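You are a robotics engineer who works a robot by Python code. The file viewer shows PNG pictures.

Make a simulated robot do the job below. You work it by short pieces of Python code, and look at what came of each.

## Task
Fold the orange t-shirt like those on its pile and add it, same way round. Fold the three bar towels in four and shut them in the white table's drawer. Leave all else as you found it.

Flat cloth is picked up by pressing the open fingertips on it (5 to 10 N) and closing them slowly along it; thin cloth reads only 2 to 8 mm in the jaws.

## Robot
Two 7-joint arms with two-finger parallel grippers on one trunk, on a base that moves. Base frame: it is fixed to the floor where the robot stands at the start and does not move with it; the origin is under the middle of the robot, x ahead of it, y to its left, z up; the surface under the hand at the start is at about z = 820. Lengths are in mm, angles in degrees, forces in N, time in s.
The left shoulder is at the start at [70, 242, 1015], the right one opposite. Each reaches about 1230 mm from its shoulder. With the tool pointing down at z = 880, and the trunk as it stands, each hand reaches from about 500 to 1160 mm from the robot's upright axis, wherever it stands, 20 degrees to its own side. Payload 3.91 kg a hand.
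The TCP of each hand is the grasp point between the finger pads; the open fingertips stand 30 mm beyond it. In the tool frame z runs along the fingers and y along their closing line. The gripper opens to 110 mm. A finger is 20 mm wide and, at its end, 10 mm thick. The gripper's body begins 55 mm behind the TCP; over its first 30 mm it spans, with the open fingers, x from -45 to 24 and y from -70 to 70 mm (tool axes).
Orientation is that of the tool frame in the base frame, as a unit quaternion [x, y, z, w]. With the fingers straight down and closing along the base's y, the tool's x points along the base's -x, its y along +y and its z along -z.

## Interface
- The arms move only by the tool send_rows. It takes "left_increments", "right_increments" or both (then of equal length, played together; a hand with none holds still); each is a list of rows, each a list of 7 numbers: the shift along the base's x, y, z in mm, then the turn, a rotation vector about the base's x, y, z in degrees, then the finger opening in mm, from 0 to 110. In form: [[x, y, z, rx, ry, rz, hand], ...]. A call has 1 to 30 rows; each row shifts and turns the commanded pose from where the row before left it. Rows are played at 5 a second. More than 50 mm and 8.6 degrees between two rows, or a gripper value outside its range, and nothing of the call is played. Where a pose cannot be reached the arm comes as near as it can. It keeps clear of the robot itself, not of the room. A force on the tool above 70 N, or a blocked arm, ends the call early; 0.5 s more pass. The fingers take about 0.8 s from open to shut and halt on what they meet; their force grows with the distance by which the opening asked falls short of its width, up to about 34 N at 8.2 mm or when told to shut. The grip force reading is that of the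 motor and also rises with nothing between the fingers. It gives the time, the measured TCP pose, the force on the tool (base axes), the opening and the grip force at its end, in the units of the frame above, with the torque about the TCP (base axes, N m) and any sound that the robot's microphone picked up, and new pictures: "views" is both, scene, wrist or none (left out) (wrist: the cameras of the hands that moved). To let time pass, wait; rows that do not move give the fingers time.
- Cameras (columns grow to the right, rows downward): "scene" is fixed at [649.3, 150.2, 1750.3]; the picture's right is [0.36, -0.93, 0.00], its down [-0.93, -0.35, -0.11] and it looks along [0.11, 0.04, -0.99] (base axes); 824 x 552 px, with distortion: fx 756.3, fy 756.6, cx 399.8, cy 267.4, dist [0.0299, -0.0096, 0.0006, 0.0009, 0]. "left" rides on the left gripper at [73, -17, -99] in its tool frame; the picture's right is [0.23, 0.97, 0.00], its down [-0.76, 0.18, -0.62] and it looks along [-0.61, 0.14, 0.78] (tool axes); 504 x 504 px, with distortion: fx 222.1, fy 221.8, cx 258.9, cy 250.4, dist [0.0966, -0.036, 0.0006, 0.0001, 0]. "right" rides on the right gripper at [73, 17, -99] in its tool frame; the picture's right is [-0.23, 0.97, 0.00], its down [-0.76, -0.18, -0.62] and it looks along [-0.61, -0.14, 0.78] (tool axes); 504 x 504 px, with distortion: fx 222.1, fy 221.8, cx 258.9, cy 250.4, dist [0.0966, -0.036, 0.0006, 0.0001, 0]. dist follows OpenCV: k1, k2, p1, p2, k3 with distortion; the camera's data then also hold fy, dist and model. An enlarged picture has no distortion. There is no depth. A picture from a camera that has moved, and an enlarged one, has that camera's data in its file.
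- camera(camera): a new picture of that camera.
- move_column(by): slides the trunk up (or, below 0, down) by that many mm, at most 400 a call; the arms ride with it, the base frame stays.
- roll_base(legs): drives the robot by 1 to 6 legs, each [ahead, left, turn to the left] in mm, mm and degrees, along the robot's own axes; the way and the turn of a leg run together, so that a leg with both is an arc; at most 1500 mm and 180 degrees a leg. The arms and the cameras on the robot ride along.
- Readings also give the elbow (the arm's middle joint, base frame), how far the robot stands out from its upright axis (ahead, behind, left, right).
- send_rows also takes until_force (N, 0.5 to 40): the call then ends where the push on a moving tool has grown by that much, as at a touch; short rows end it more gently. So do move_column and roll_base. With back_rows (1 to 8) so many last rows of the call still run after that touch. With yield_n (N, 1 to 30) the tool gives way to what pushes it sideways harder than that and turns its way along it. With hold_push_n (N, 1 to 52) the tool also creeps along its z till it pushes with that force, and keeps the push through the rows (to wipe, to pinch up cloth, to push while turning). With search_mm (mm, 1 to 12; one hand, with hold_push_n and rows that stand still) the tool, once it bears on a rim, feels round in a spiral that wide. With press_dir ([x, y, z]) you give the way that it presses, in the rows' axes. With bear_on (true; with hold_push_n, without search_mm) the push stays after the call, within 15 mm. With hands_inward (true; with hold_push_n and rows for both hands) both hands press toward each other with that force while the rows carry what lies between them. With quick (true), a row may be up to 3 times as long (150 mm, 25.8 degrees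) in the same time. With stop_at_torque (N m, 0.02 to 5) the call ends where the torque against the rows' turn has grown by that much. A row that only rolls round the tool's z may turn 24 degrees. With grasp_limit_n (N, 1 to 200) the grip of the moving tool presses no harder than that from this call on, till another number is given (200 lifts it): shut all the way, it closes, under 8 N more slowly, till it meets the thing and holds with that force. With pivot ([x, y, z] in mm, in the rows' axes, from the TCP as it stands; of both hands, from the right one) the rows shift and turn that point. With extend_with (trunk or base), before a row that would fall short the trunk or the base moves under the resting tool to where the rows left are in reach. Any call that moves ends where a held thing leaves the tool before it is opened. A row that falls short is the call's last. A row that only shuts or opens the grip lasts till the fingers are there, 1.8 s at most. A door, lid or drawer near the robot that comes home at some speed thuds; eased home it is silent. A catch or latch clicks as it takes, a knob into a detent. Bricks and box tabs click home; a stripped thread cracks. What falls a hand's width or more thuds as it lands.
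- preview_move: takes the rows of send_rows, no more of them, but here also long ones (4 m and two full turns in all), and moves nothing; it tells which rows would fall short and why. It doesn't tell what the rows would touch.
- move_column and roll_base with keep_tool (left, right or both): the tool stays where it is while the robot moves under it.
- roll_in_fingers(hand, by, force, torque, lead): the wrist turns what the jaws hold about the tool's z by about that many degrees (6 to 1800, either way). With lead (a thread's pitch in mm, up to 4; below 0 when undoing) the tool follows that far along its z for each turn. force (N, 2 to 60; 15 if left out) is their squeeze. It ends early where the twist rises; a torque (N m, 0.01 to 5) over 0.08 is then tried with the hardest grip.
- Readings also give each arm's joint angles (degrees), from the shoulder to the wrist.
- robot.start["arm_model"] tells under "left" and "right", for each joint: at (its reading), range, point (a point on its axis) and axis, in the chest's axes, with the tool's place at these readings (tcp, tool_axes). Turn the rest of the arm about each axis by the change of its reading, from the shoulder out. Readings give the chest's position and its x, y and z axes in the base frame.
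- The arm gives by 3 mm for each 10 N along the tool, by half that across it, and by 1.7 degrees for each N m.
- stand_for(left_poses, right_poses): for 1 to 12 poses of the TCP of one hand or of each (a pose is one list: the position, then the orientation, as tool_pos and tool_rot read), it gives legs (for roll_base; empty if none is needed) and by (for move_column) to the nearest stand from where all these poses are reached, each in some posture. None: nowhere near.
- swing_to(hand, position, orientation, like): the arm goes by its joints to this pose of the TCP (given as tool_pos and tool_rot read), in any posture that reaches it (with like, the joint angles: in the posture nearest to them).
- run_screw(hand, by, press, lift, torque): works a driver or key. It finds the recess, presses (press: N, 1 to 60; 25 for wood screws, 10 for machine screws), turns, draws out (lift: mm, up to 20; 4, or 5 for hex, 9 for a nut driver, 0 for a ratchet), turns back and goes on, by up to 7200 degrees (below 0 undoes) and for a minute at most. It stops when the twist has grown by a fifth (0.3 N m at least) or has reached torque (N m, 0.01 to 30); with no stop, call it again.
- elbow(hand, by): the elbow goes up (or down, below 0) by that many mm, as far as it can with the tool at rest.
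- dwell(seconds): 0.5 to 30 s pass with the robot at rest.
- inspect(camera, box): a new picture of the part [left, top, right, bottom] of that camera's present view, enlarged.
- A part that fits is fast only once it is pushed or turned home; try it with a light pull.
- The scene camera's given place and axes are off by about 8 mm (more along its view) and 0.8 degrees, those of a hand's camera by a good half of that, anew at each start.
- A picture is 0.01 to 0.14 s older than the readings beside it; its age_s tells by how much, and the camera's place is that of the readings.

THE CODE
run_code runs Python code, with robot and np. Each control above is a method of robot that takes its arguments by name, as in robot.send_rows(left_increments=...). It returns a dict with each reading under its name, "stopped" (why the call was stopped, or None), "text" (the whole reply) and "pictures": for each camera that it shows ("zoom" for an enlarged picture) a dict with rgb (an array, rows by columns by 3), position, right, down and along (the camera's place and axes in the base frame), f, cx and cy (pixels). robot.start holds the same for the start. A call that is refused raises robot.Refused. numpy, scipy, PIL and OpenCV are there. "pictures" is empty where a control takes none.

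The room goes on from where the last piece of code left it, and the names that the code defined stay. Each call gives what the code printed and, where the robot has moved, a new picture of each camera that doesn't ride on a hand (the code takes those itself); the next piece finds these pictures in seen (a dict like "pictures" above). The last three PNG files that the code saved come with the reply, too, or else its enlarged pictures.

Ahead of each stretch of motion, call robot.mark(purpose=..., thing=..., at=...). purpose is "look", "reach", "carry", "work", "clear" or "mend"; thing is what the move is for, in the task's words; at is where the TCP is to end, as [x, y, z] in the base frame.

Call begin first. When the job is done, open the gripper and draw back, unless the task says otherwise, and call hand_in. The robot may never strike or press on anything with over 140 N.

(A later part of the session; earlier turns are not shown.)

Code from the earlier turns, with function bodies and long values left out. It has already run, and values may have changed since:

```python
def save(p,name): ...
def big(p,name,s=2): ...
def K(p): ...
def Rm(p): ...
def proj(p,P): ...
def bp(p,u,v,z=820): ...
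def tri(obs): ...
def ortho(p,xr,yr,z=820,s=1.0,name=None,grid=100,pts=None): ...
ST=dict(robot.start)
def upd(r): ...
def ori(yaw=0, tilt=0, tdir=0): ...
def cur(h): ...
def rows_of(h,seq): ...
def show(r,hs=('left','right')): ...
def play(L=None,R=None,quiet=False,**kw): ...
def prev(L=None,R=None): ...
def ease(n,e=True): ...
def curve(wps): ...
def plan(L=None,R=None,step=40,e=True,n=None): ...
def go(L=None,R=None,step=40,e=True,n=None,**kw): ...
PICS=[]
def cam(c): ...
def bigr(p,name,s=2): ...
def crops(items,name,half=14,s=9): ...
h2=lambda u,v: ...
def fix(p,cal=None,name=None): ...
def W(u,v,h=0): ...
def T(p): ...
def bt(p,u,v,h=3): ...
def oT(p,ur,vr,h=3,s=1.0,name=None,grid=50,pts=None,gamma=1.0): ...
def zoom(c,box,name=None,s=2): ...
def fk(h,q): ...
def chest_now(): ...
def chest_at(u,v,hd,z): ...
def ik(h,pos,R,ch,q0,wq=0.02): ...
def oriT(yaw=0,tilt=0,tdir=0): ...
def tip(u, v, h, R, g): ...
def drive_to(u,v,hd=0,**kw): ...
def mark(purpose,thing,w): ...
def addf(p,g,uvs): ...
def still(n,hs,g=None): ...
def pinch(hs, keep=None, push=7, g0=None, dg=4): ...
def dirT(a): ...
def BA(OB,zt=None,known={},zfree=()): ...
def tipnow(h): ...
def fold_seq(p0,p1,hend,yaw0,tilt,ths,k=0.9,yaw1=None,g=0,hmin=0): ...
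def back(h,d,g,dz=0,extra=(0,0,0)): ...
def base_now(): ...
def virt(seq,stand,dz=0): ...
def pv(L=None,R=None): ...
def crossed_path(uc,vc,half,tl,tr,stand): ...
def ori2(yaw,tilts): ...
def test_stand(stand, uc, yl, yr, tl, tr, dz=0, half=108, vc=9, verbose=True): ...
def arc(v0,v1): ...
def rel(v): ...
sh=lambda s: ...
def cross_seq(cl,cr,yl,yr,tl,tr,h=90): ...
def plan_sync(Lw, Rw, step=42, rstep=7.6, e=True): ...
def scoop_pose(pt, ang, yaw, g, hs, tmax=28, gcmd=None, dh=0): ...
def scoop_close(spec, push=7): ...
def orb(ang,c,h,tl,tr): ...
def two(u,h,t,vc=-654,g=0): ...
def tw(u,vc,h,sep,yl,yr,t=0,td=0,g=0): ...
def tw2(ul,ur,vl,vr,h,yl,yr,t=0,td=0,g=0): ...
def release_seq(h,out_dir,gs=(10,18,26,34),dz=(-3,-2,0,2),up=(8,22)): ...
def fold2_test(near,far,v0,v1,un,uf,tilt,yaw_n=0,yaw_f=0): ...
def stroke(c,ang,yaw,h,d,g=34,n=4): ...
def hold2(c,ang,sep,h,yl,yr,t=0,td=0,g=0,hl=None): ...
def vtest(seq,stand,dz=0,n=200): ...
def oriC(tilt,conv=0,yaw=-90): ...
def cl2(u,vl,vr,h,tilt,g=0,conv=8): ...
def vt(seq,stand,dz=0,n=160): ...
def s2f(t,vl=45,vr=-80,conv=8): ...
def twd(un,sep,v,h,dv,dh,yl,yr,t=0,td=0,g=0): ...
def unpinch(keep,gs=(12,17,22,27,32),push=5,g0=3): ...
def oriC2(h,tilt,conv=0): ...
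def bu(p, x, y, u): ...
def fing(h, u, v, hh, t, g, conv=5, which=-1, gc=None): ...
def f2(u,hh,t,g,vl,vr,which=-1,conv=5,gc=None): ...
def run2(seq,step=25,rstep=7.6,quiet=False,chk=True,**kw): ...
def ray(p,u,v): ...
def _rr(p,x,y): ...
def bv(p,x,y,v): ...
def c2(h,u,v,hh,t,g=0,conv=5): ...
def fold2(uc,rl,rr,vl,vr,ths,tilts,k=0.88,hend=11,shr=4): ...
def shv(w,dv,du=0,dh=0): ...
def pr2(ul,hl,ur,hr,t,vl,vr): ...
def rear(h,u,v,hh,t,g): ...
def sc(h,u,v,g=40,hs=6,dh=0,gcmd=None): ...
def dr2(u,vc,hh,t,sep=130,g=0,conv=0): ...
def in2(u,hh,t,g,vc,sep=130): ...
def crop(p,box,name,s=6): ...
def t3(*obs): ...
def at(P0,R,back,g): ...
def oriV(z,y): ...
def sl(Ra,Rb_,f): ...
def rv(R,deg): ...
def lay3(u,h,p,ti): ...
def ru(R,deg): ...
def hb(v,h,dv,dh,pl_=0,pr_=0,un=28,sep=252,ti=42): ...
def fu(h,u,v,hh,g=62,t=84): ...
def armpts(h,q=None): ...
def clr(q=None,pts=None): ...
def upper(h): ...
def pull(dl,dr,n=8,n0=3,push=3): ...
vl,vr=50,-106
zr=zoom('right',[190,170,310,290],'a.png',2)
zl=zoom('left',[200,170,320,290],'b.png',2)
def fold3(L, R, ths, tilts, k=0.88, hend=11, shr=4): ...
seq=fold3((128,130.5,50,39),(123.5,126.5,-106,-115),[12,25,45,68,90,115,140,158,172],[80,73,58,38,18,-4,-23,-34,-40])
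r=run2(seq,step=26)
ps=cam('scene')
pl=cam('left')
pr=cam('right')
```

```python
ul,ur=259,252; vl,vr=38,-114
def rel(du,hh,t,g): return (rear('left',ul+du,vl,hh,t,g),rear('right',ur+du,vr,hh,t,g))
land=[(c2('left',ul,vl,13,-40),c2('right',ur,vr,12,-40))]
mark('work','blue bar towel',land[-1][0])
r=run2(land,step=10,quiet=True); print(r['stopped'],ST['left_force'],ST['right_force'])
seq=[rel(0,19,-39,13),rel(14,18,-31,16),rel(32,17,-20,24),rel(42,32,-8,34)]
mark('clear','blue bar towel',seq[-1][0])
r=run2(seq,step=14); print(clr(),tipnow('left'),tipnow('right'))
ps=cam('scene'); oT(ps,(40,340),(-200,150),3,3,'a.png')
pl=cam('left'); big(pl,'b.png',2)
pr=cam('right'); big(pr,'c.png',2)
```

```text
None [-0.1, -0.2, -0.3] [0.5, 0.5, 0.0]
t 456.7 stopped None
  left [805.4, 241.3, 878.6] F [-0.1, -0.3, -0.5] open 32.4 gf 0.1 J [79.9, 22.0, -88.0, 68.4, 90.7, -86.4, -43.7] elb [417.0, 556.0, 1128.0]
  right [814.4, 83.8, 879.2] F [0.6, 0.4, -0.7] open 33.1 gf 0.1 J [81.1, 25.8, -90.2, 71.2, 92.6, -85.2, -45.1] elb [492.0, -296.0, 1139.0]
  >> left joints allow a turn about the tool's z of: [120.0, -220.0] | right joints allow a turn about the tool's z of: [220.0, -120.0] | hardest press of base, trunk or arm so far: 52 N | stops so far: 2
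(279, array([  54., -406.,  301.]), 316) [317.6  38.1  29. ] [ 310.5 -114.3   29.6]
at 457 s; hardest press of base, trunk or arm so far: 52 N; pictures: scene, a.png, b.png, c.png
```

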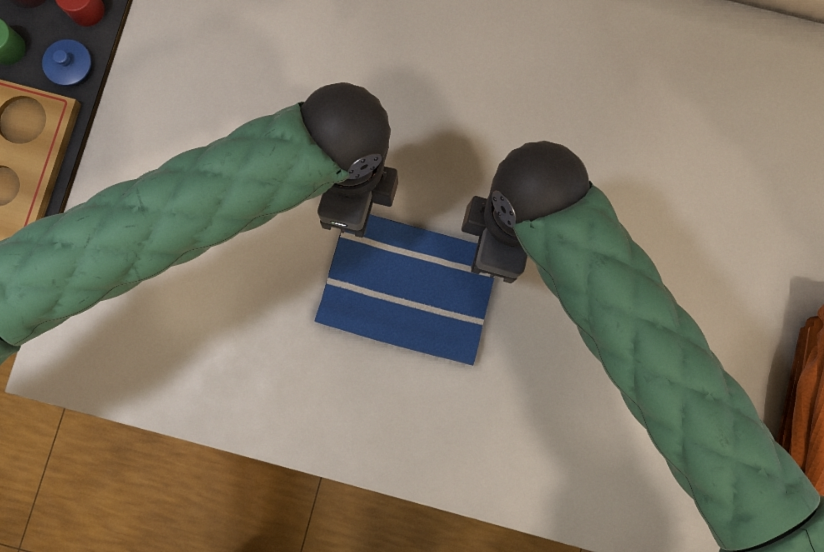

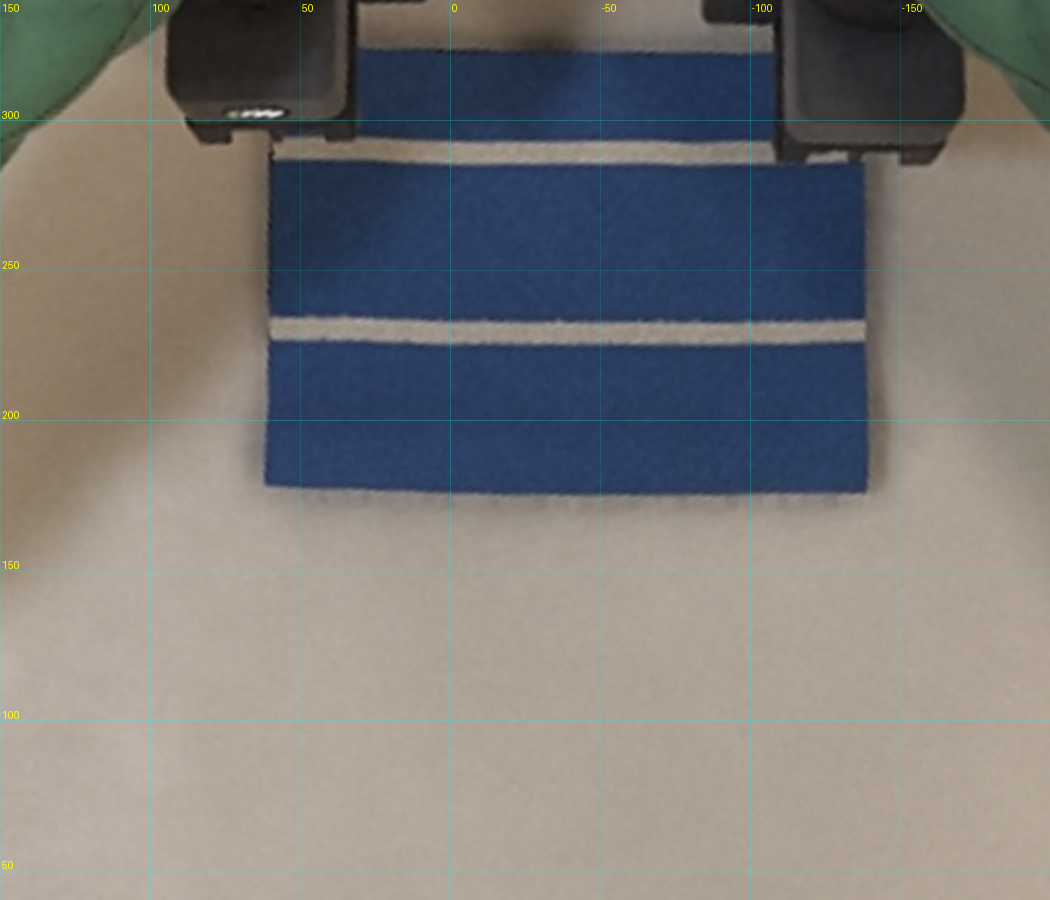

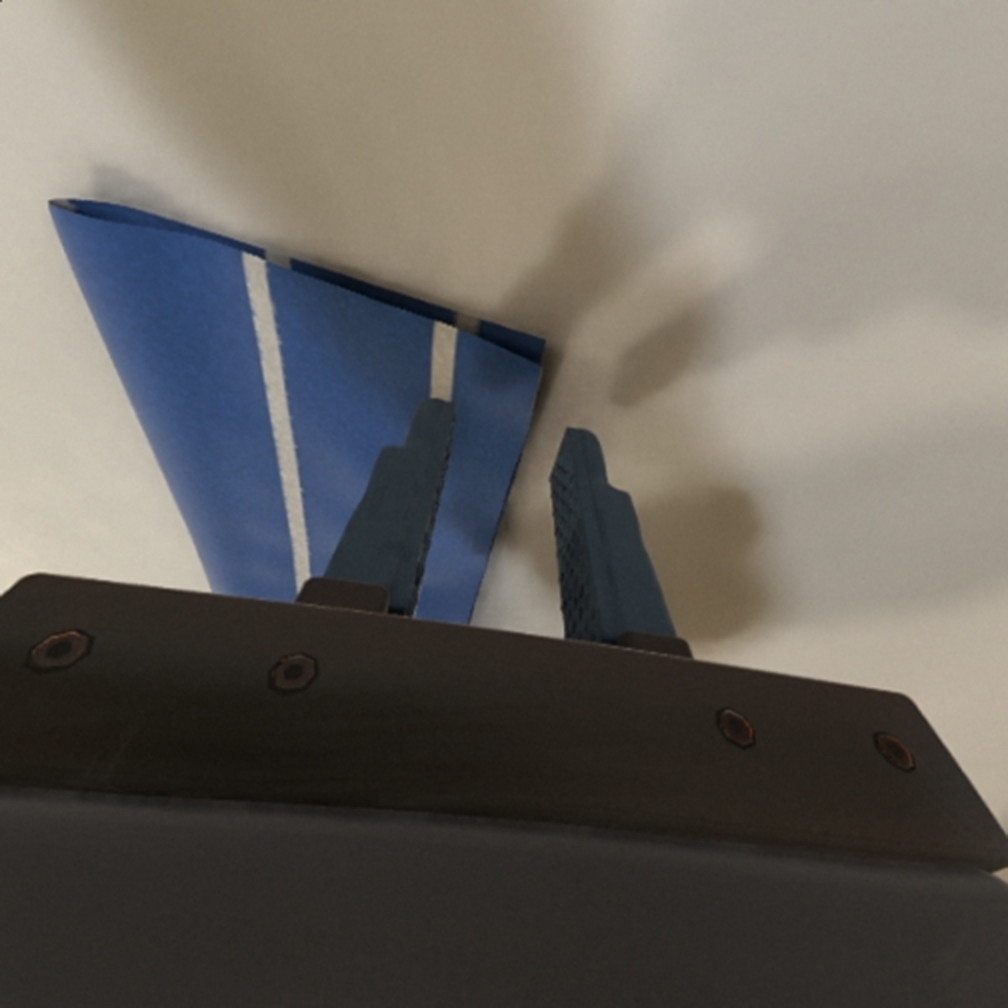

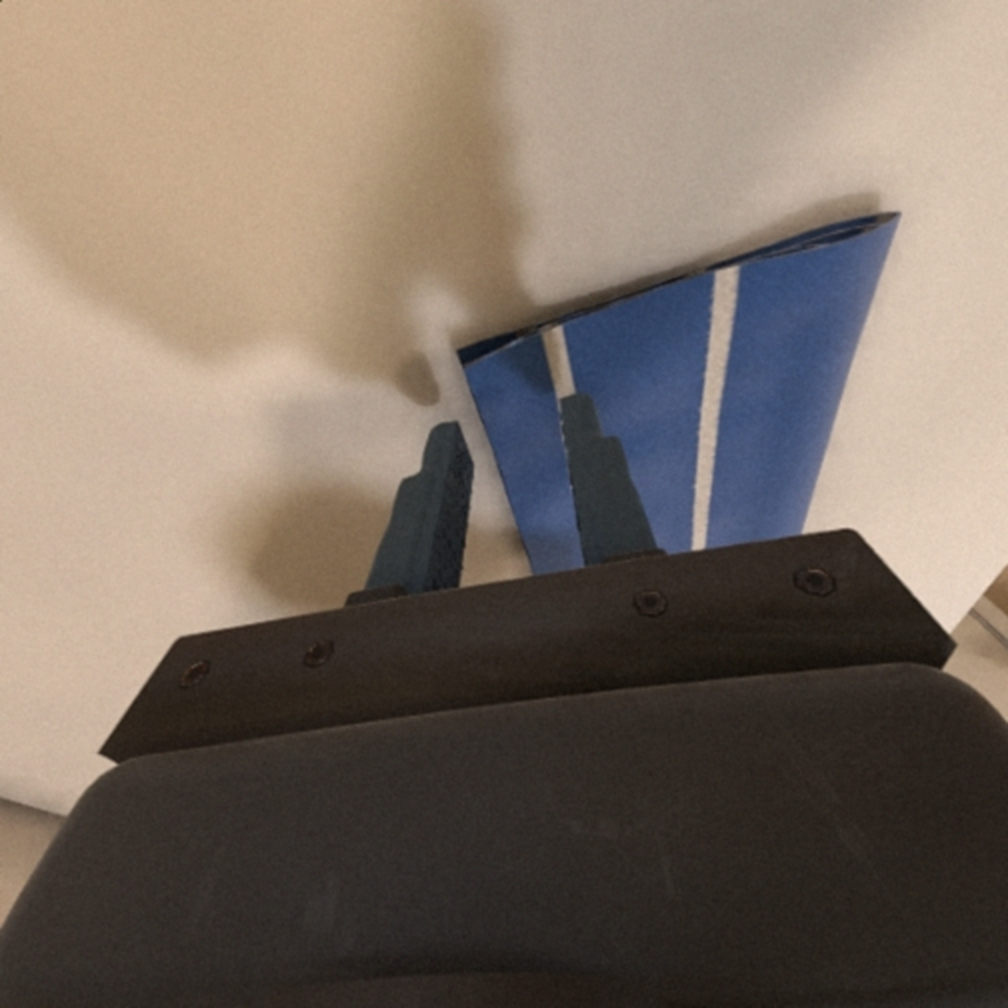

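```python
pp=[p for p in PICS if p['name']=='left'][-2]
print('drawer corner',np.round(bt(pp,*h2(181,436),h=-28)))
vc=-39
def sc2(u,dh): return (sc('left',u,vc+65,dh=dh),sc('right',u,vc-65,dh=dh))
seq=[(c2('left',285,33,48,-2,38,3),c2('right',282,-110,48,-2,38,3)),sc2(222,34),sc2(212,14),sc2(212,4)]
mark('reach','blue bar towel',seq[-1][0])
r=run2(seq,step=24,quiet=True); print(r['stopped'])
r=upd(robot.send_rows(**still(5,['left','right']),hold_push_n=6)); show(r); print(tipnow('left'),tipnow('right'))
pl=cam('left'); big(pl,'b.png',2)
pr=cam('right'); big(pr,'c.png',2)
```

```text
drawer corner [-311. -351.  -28.]
None
t 461.0 stopped None
  left [674.3, 213.2, 853.9] F [-1.8, -2.1, 8.3] open 38.6 gf 0.5 J [79.2, 30.8, -93.6, 97.6, 72.2, -79.1, -21.1] elb [376.0, 630.0, 1125.0]
  right [688.2, 84.0, 853.8] F [2.5, 1.8, 8.1] open 40.2 gf 0.0 J [80.9, 34.5, -95.9, 99.2, 72.9, -77.0, -22.7] elb [463.0, -373.0, 1140.0]
  >> left joints allow a turn about the tool's z of: [150.0, -220.0] | right joints allow a turn about the tool's z of: [200.0, -150.0] | hardest press of base, trunk or arm so far: 52 N | stops so far: 2
[192.4  26.    4.1] [ 193.2 -103.8    4.1]
at 461 s; hardest press of base, trunk or arm so far: 52 N; pictures: scene, b.png, c.png
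```

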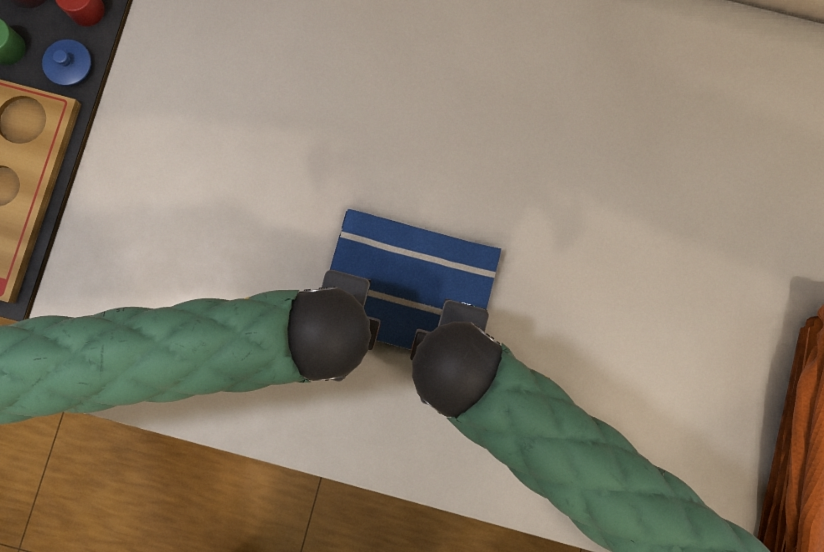

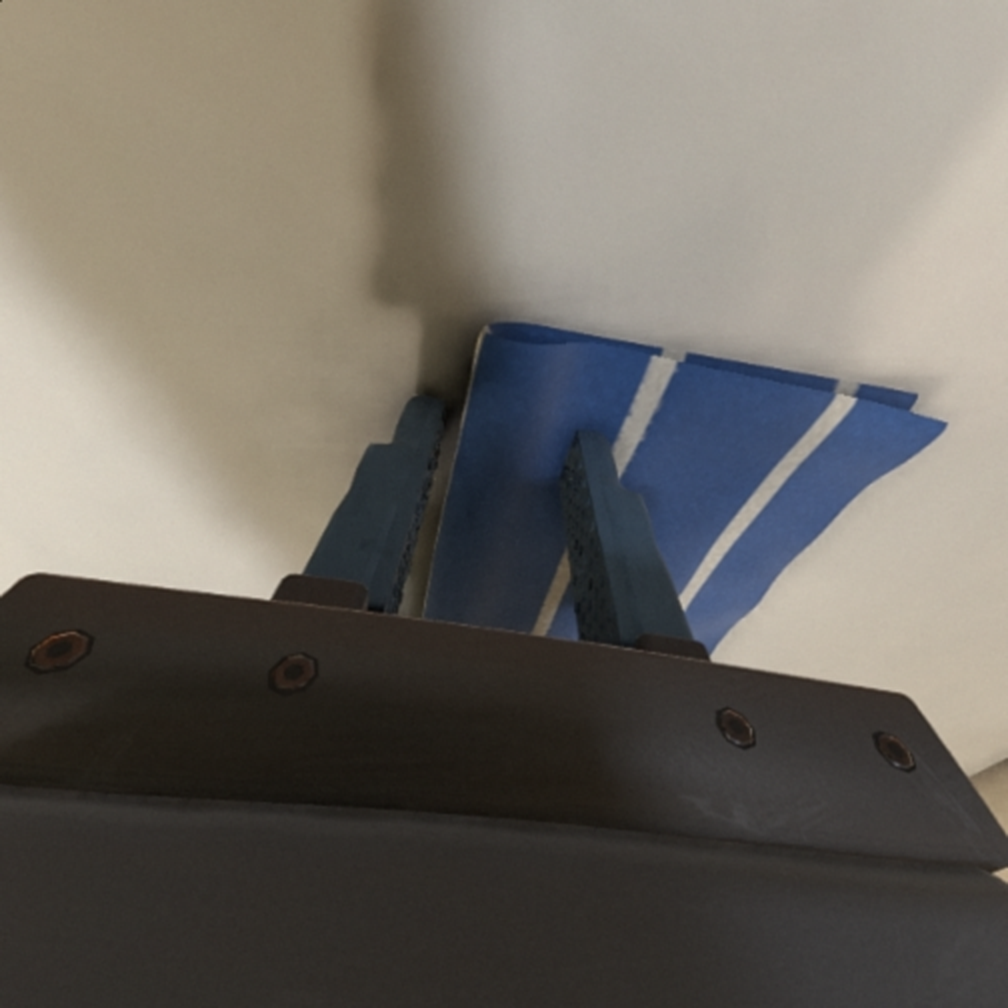

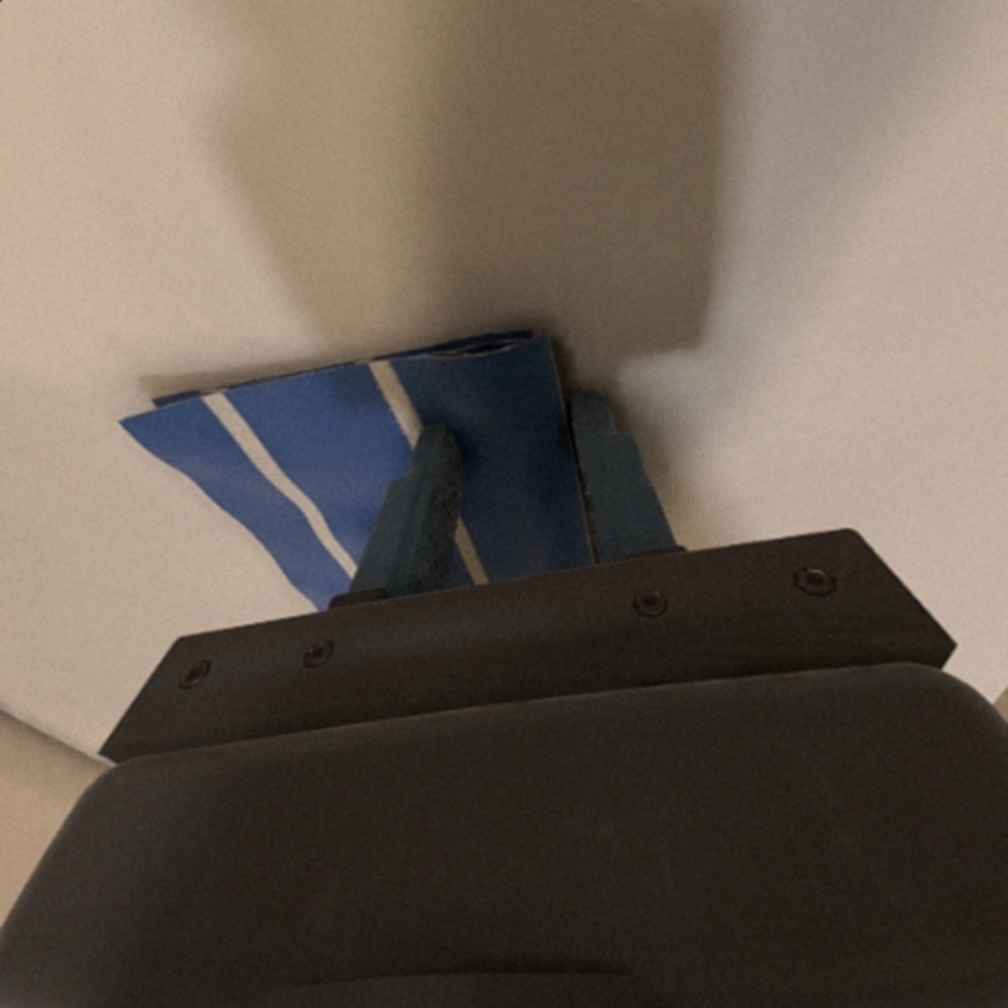

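```python
r=scoop_close({'left':(0,-90,6,28),'right':(0,90,6,28)}); print(tipnow('left'),tipnow('right'))
zr=zoom('right',[170,130,350,310],'a.png',2); zl=zoom('left',[170,130,350,310],'b.png',2)
ps=cam('scene'); oT(ps,(40,340),(-200,150),3,3,'c.png')
```

```text
t 463.2 stopped None
  left [680.1, 213.9, 854.2] F [-6.1, 0.5, 7.5] open 12.5 gf 30.3 J [79.0, 32.0, -95.1, 101.7, 59.2, -75.2, -15.3] elb [370.0, 639.0, 1123.0]
  right [693.7, 84.4, 853.7] F [-6.2, -0.9, 7.9] open 11.7 gf 32.9 J [80.4, 35.9, -97.1, 103.2, 59.8, -73.1, -16.7] elb [457.0, -385.0, 1137.0]
  >> left joints allow a turn about the tool's z of: [170.0, -250.0] | right joints allow a turn about the tool's z of: [250.0, -170.0] | hardest press of base, trunk or arm so far: 52 N | stops so far: 2
[204.3  26.2   5.9] [ 204.8 -104.     5.4]
at 463 s; hardest press of base, trunk or arm so far: 52 N; pictures: scene, a.png, b.png, c.png
```

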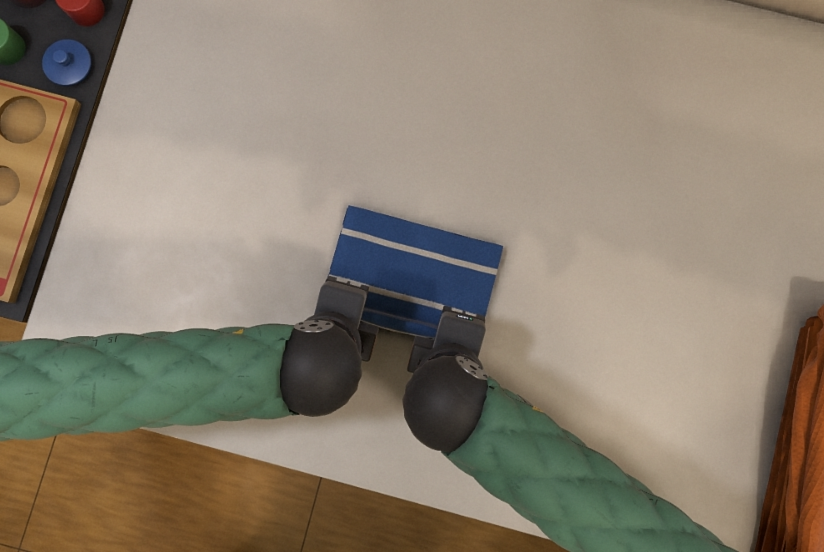

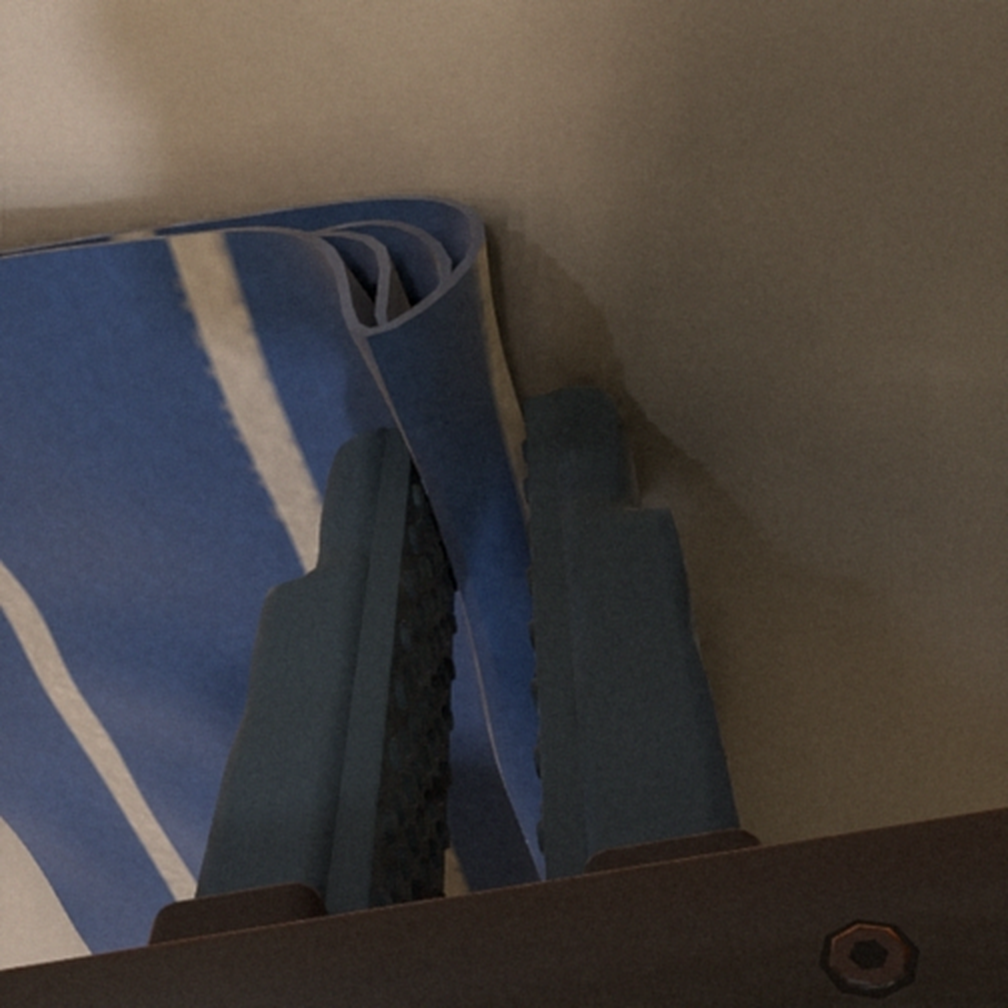

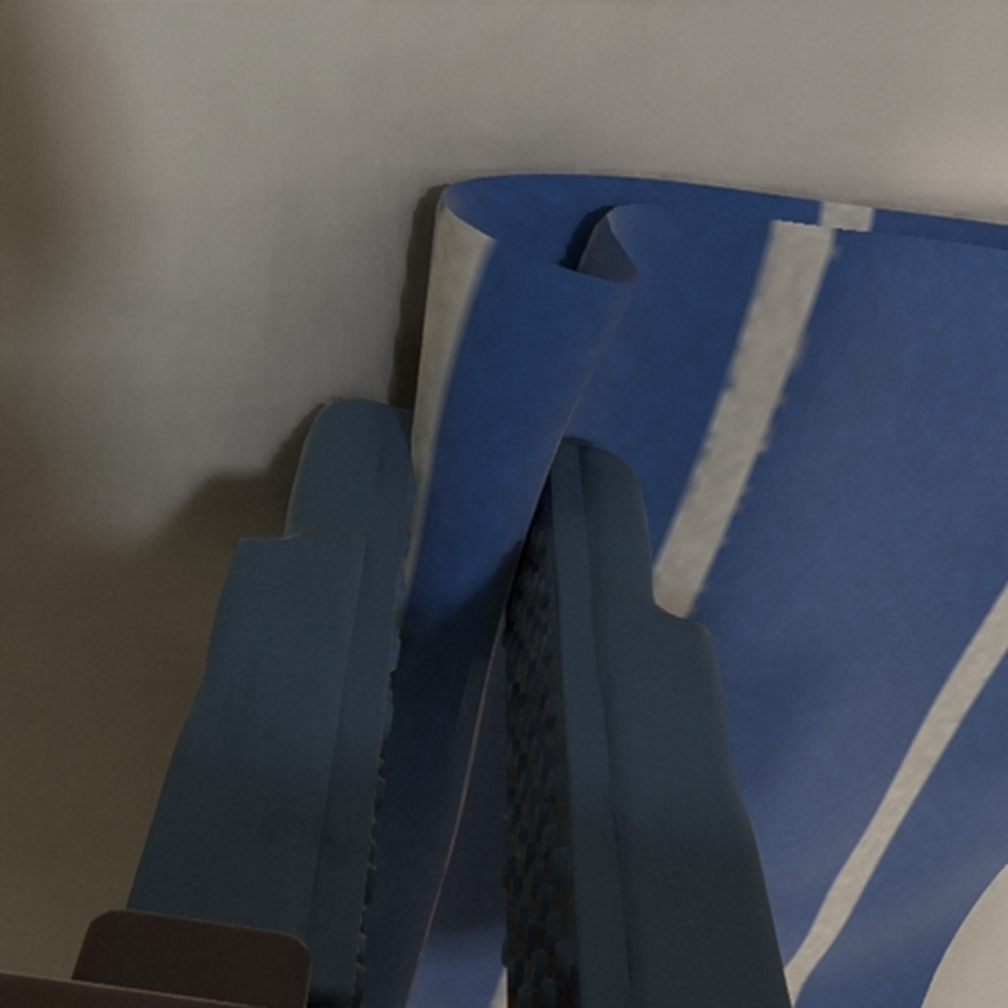

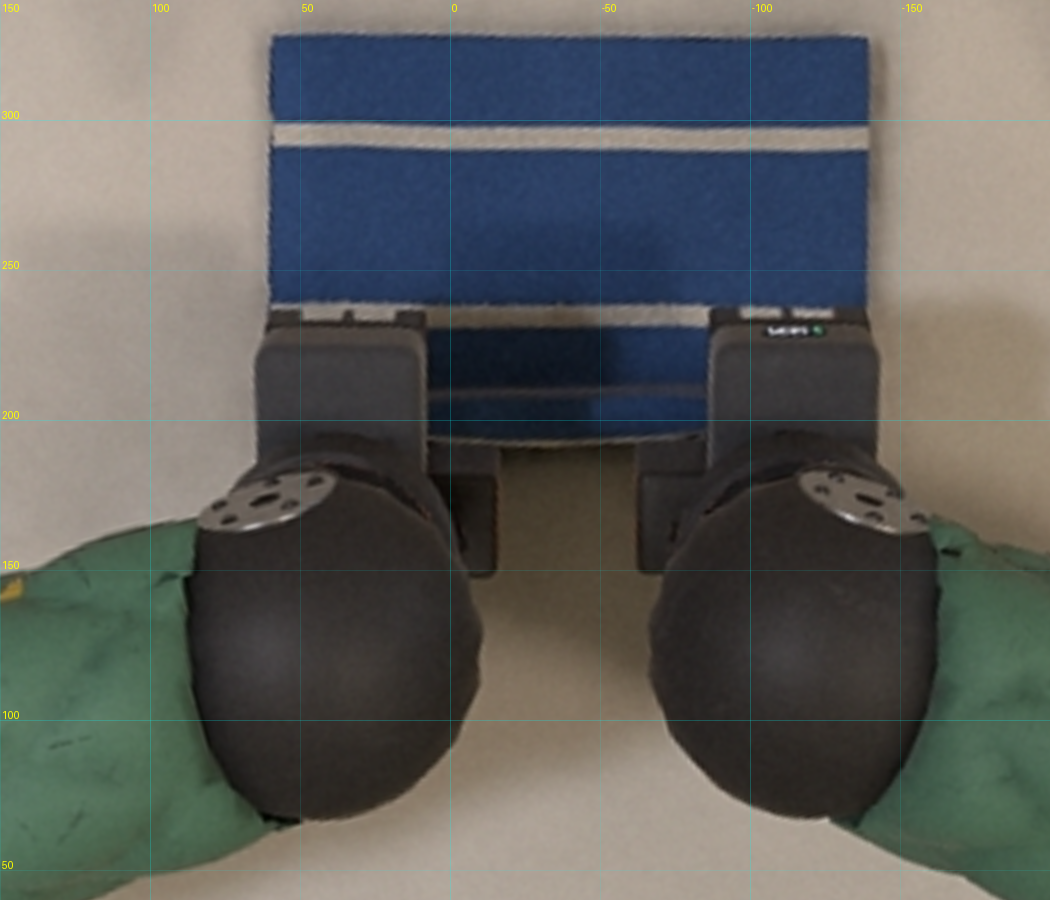

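```python
seq=[dr2(210,vc,25,24),dr2(246,vc,72,20),dr2(272,vc,135,12),dr2(255,vc-30,178,8)]
mark('carry','blue bar towel',W(-167,-435,-70))
r=run2(seq,step=26); print(clr())
pl=cam('left'); big(pl,'a.png',2)
pr=cam('right'); big(pr,'b.png',2)
```

```text
t 465.7 stopped None
  left [741.7, 190.0, 1025.1] F [-0.3, -0.9, -0.4] open 12.5 gf 29.8 J [88.7, 26.1, -87.6, 90.4, 80.7, -88.2, -25.4] elb [408.0, 592.0, 1208.0]
  right [755.5, 60.1, 1025.0] F [0.5, 1.2, -0.5] open 11.3 gf 32.8 J [90.3, 35.3, -89.8, 94.1, 82.8, -85.7, -30.9] elb [466.0, -379.0, 1220.0]
  >> left joints allow a turn about the tool's z of: [140.0, -200.0] | right joints allow a turn about the tool's z of: [200.0, -140.0] | hardest press of base, trunk or arm so far: 52 N | stops so far: 2
(370, array([ -72., -544.,  396.]), 396)
at 467 s; hardest press of base, trunk or arm so far: 52 N; pictures: scene, a.png, b.png
```

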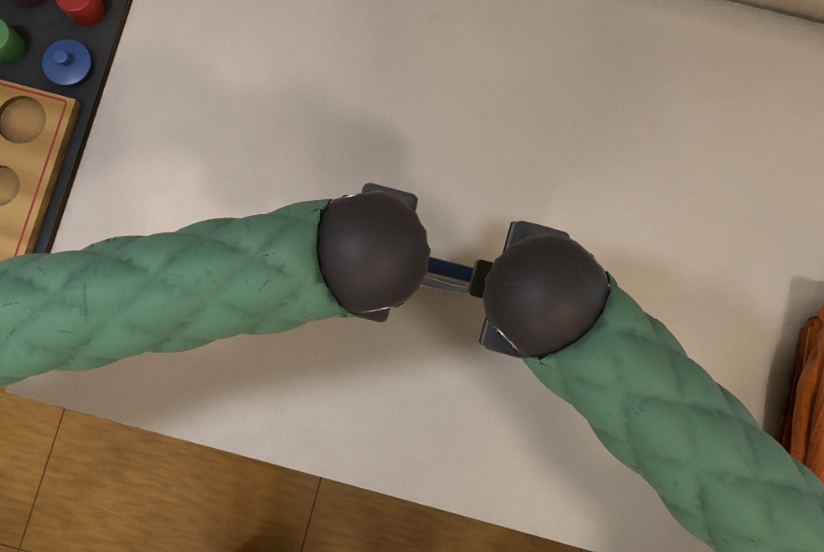

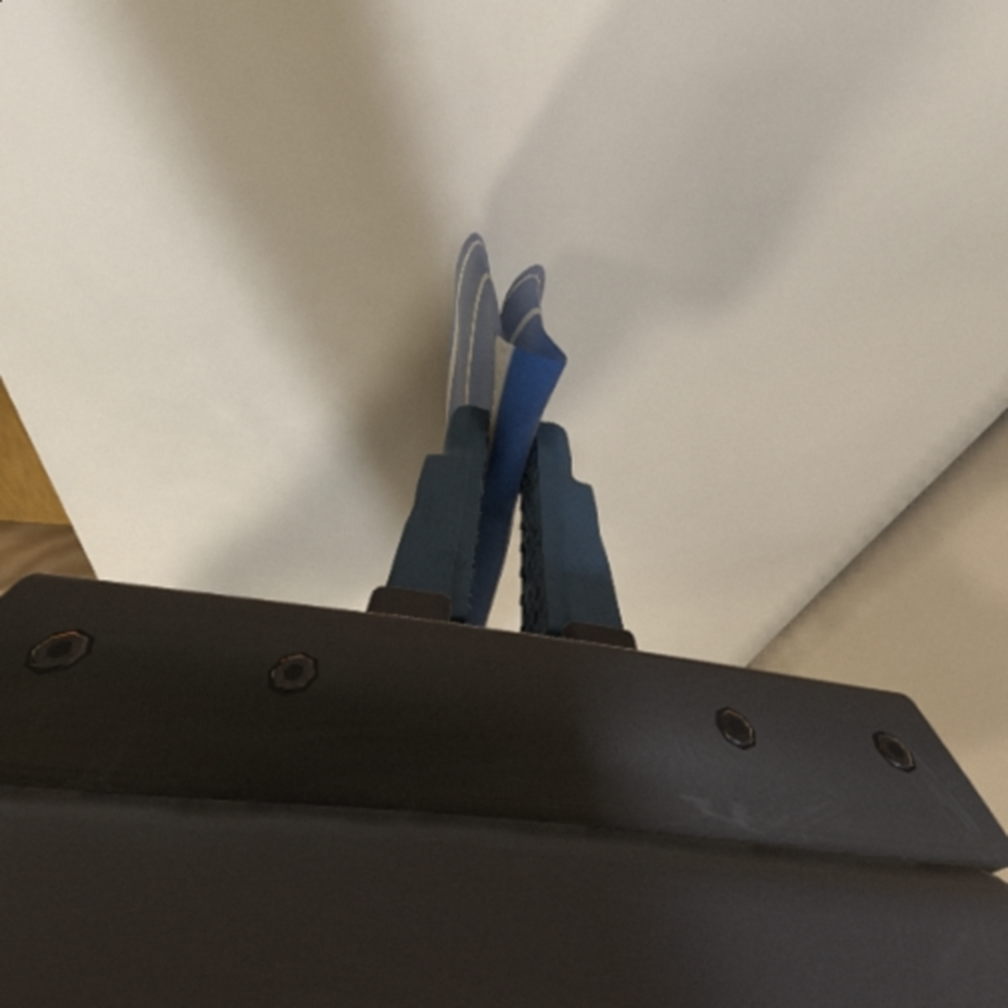

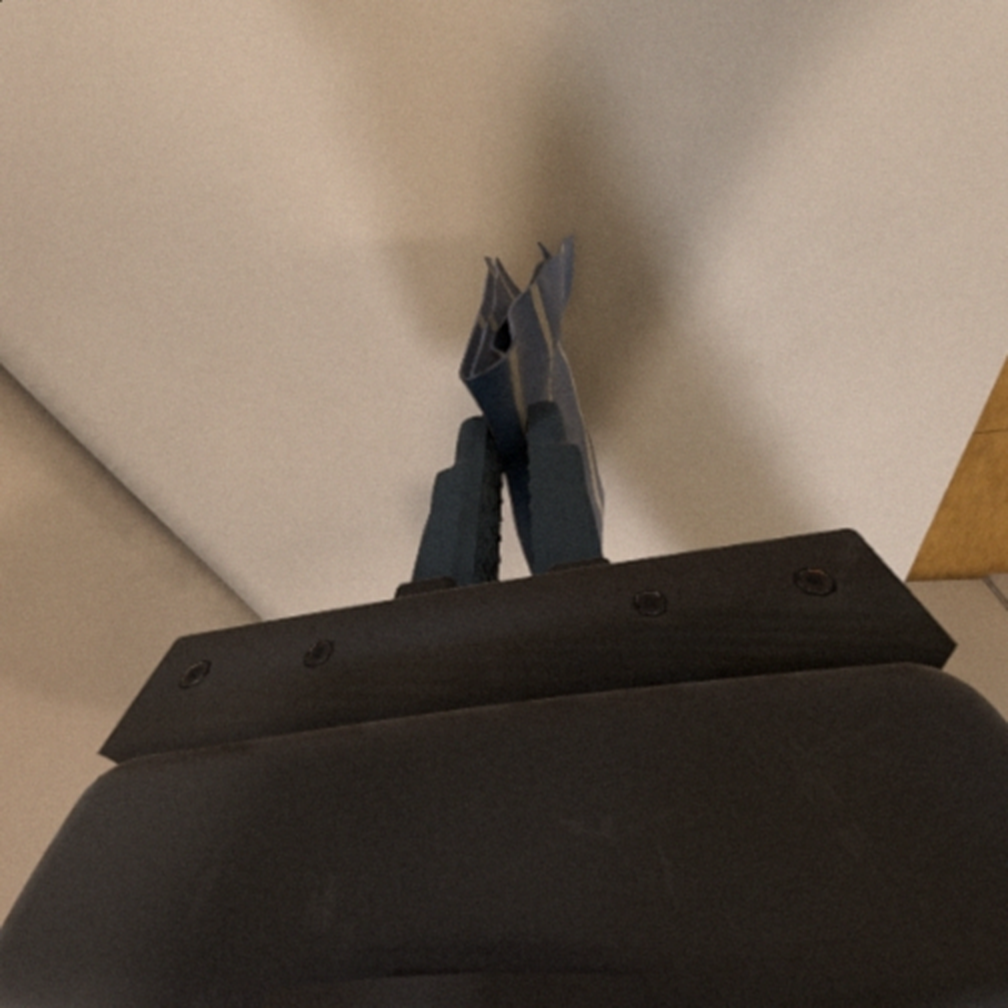

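```python
seq=[dr2(190,-140,200,6),dr2(60,-260,205,4),dr2(-45,-420,190,2),dr2(-52,-498,120,2)]
r=run2(seq,step=34); print(clr())
pl=cam('left'); oT(pl,(-340,20),(-800,-300),-102,2,'a.png')
pr=cam('right'); oT(pr,(-340,20),(-800,-300),-102,2,'b.png'); big(pr,'c.png',2)
```

```text
t 472.4 stopped None
  left [480.5, -269.3, 970.0] F [0.0, -0.7, -0.3] open 12.5 gf 29.7 J [85.3, -12.4, -91.1, 87.0, 82.8, -89.5, 9.7] elb [460.0, 238.0, 1174.0]
  right [493.7, -397.1, 970.2] F [0.5, 0.5, -0.7] open 10.9 gf 30.4 J [84.1, 89.7, -90.0, 123.4, 85.0, -83.6, -56.0] elb [71.0, -678.0, 1213.0]
  >> left joints allow a turn about the tool's z of: [180.0, -170.0] | right joints allow a turn about the tool's z of: [230.0, -110.0] | hardest press of base, trunk or arm so far: 52 N | stops so far: 2
(262, array([ -65., -564.,  288.]), 386)
at 473 s; hardest press of base, trunk or arm so far: 52 N; pictures: scene, a.png, b.png, c.png
```

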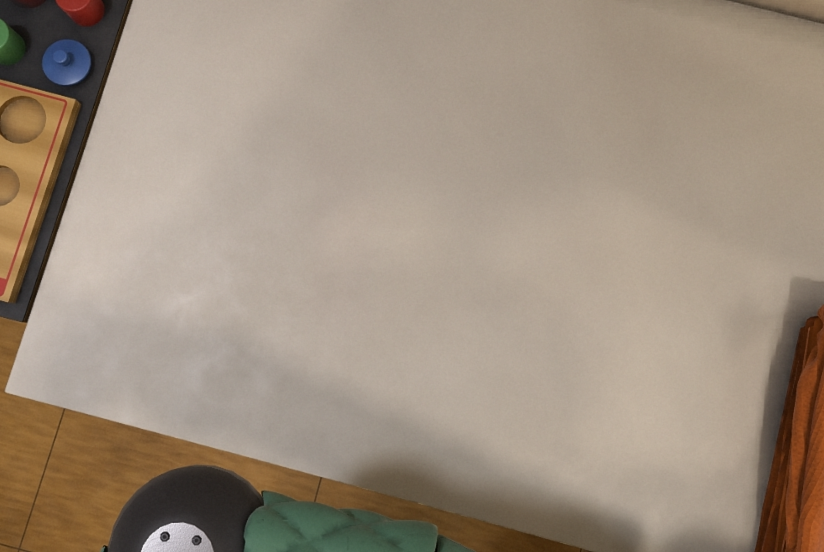

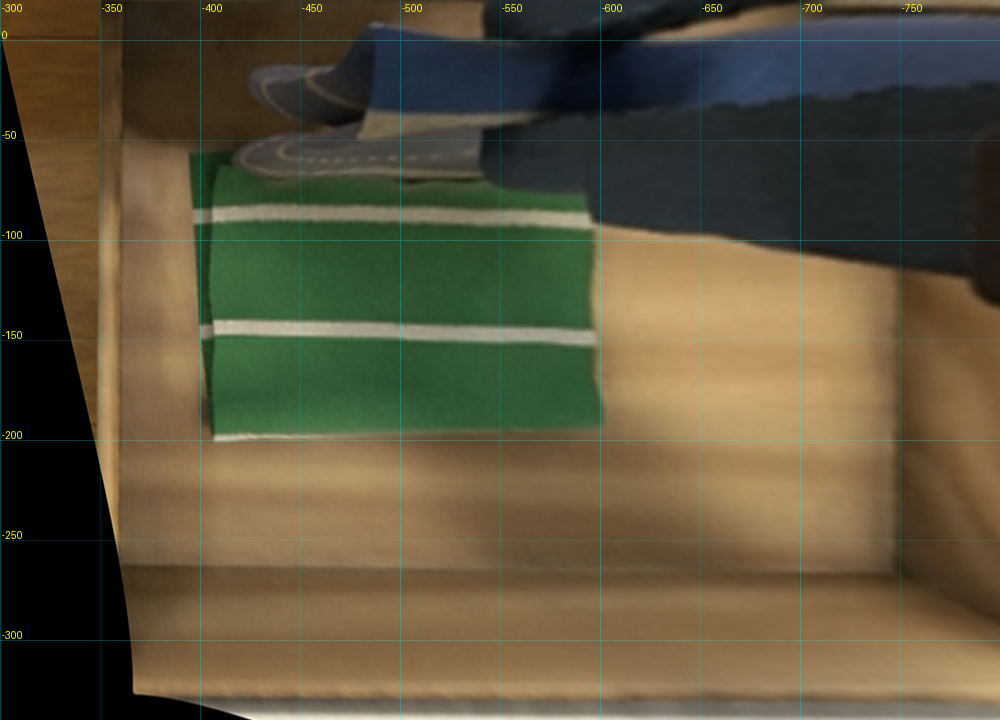

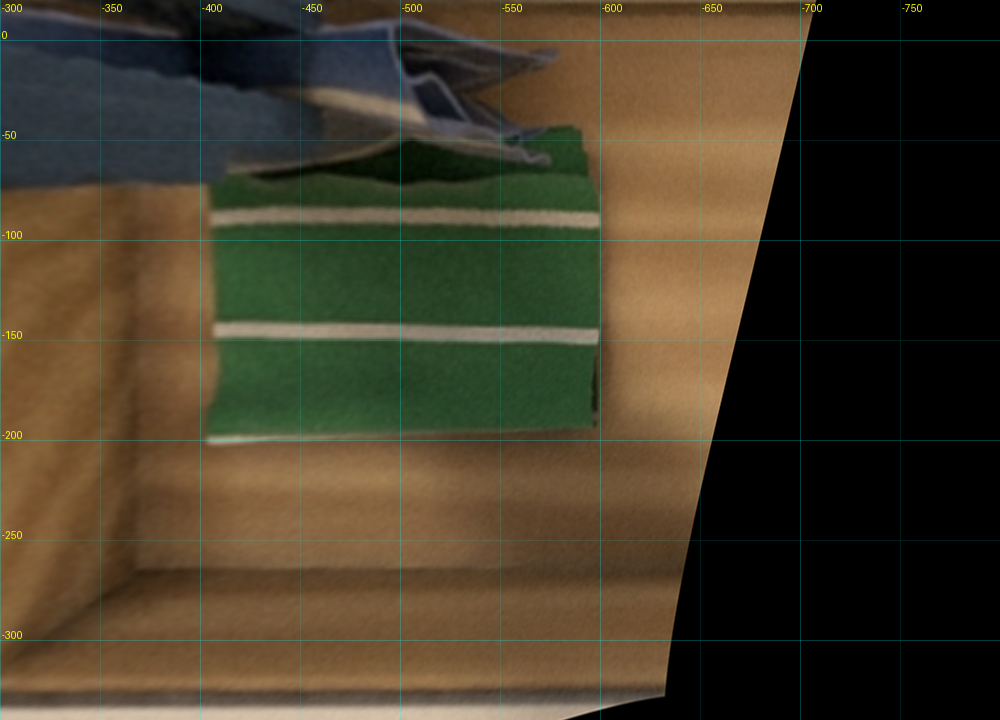

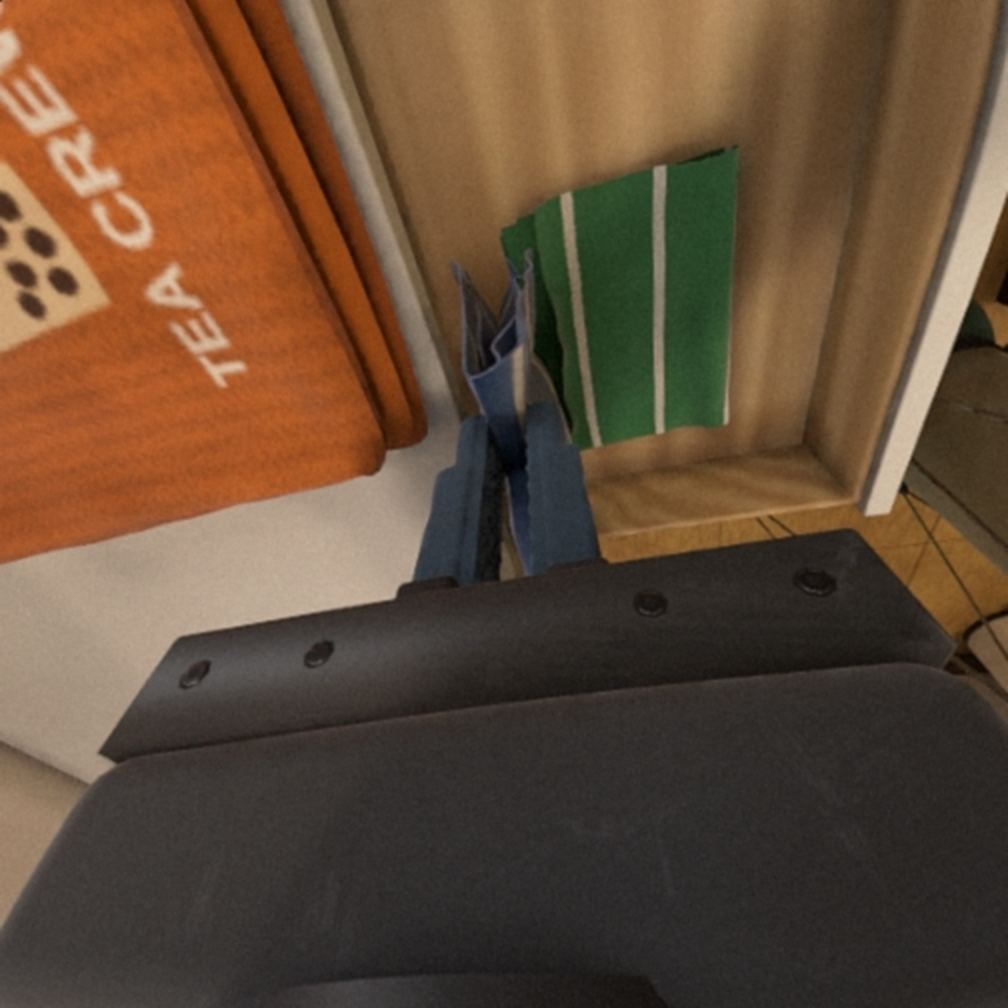

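```python
print([np.round(bt(pr,*h2(*xy),h=-28)) for xy in ((864,515),(890,513),(855,500))])
vd=-498
seq=[dr2(-43,vd,48,9),dr2(-39,vd,24,13),dr2(-60,vd,10,16),dr2(-105,vd,-12,19),dr2(-144,vd,-45,20),dr2(-163,vd,-73,20),dr2(-166,vd,-84,20)]
r=run2(seq,step=20); print(clr())
pl=cam('left'); big(pl,'a.png',2)
pr=cam('right'); big(pr,'b.png',2)
```

```text
[array([-280., -344.,  -28.]), array([-298., -342.,  -28.]), array([-271., -362.,  -28.])]
t 476.3 stopped None
  left [358.0, -280.2, 764.0] F [0.1, -1.8, -0.1] open 12.5 gf 29.8 J [73.9, -18.1, -109.1, 94.1, 55.1, -86.8, 29.3] elb [427.0, 186.0, 1066.0]
  right [370.8, -410.0, 764.9] F [0.2, 1.5, -0.3] open 10.9 gf 30.1 J [70.8, 98.8, -110.8, 131.6, 44.6, -45.0, -38.9] elb [-19.0, -687.0, 1220.0]
  >> left joints allow a turn about the tool's z of: [70.0, -160.0] | right joints allow a turn about the tool's z of: [220.0, -130.0] | hardest press of base, trunk or arm so far: 52 N | stops so far: 2
(49, array([-228., -564.,   75.]), 393)
at 476 s; hardest press of base, trunk or arm so far: 52 N; pictures: scene, a.png, b.png
```

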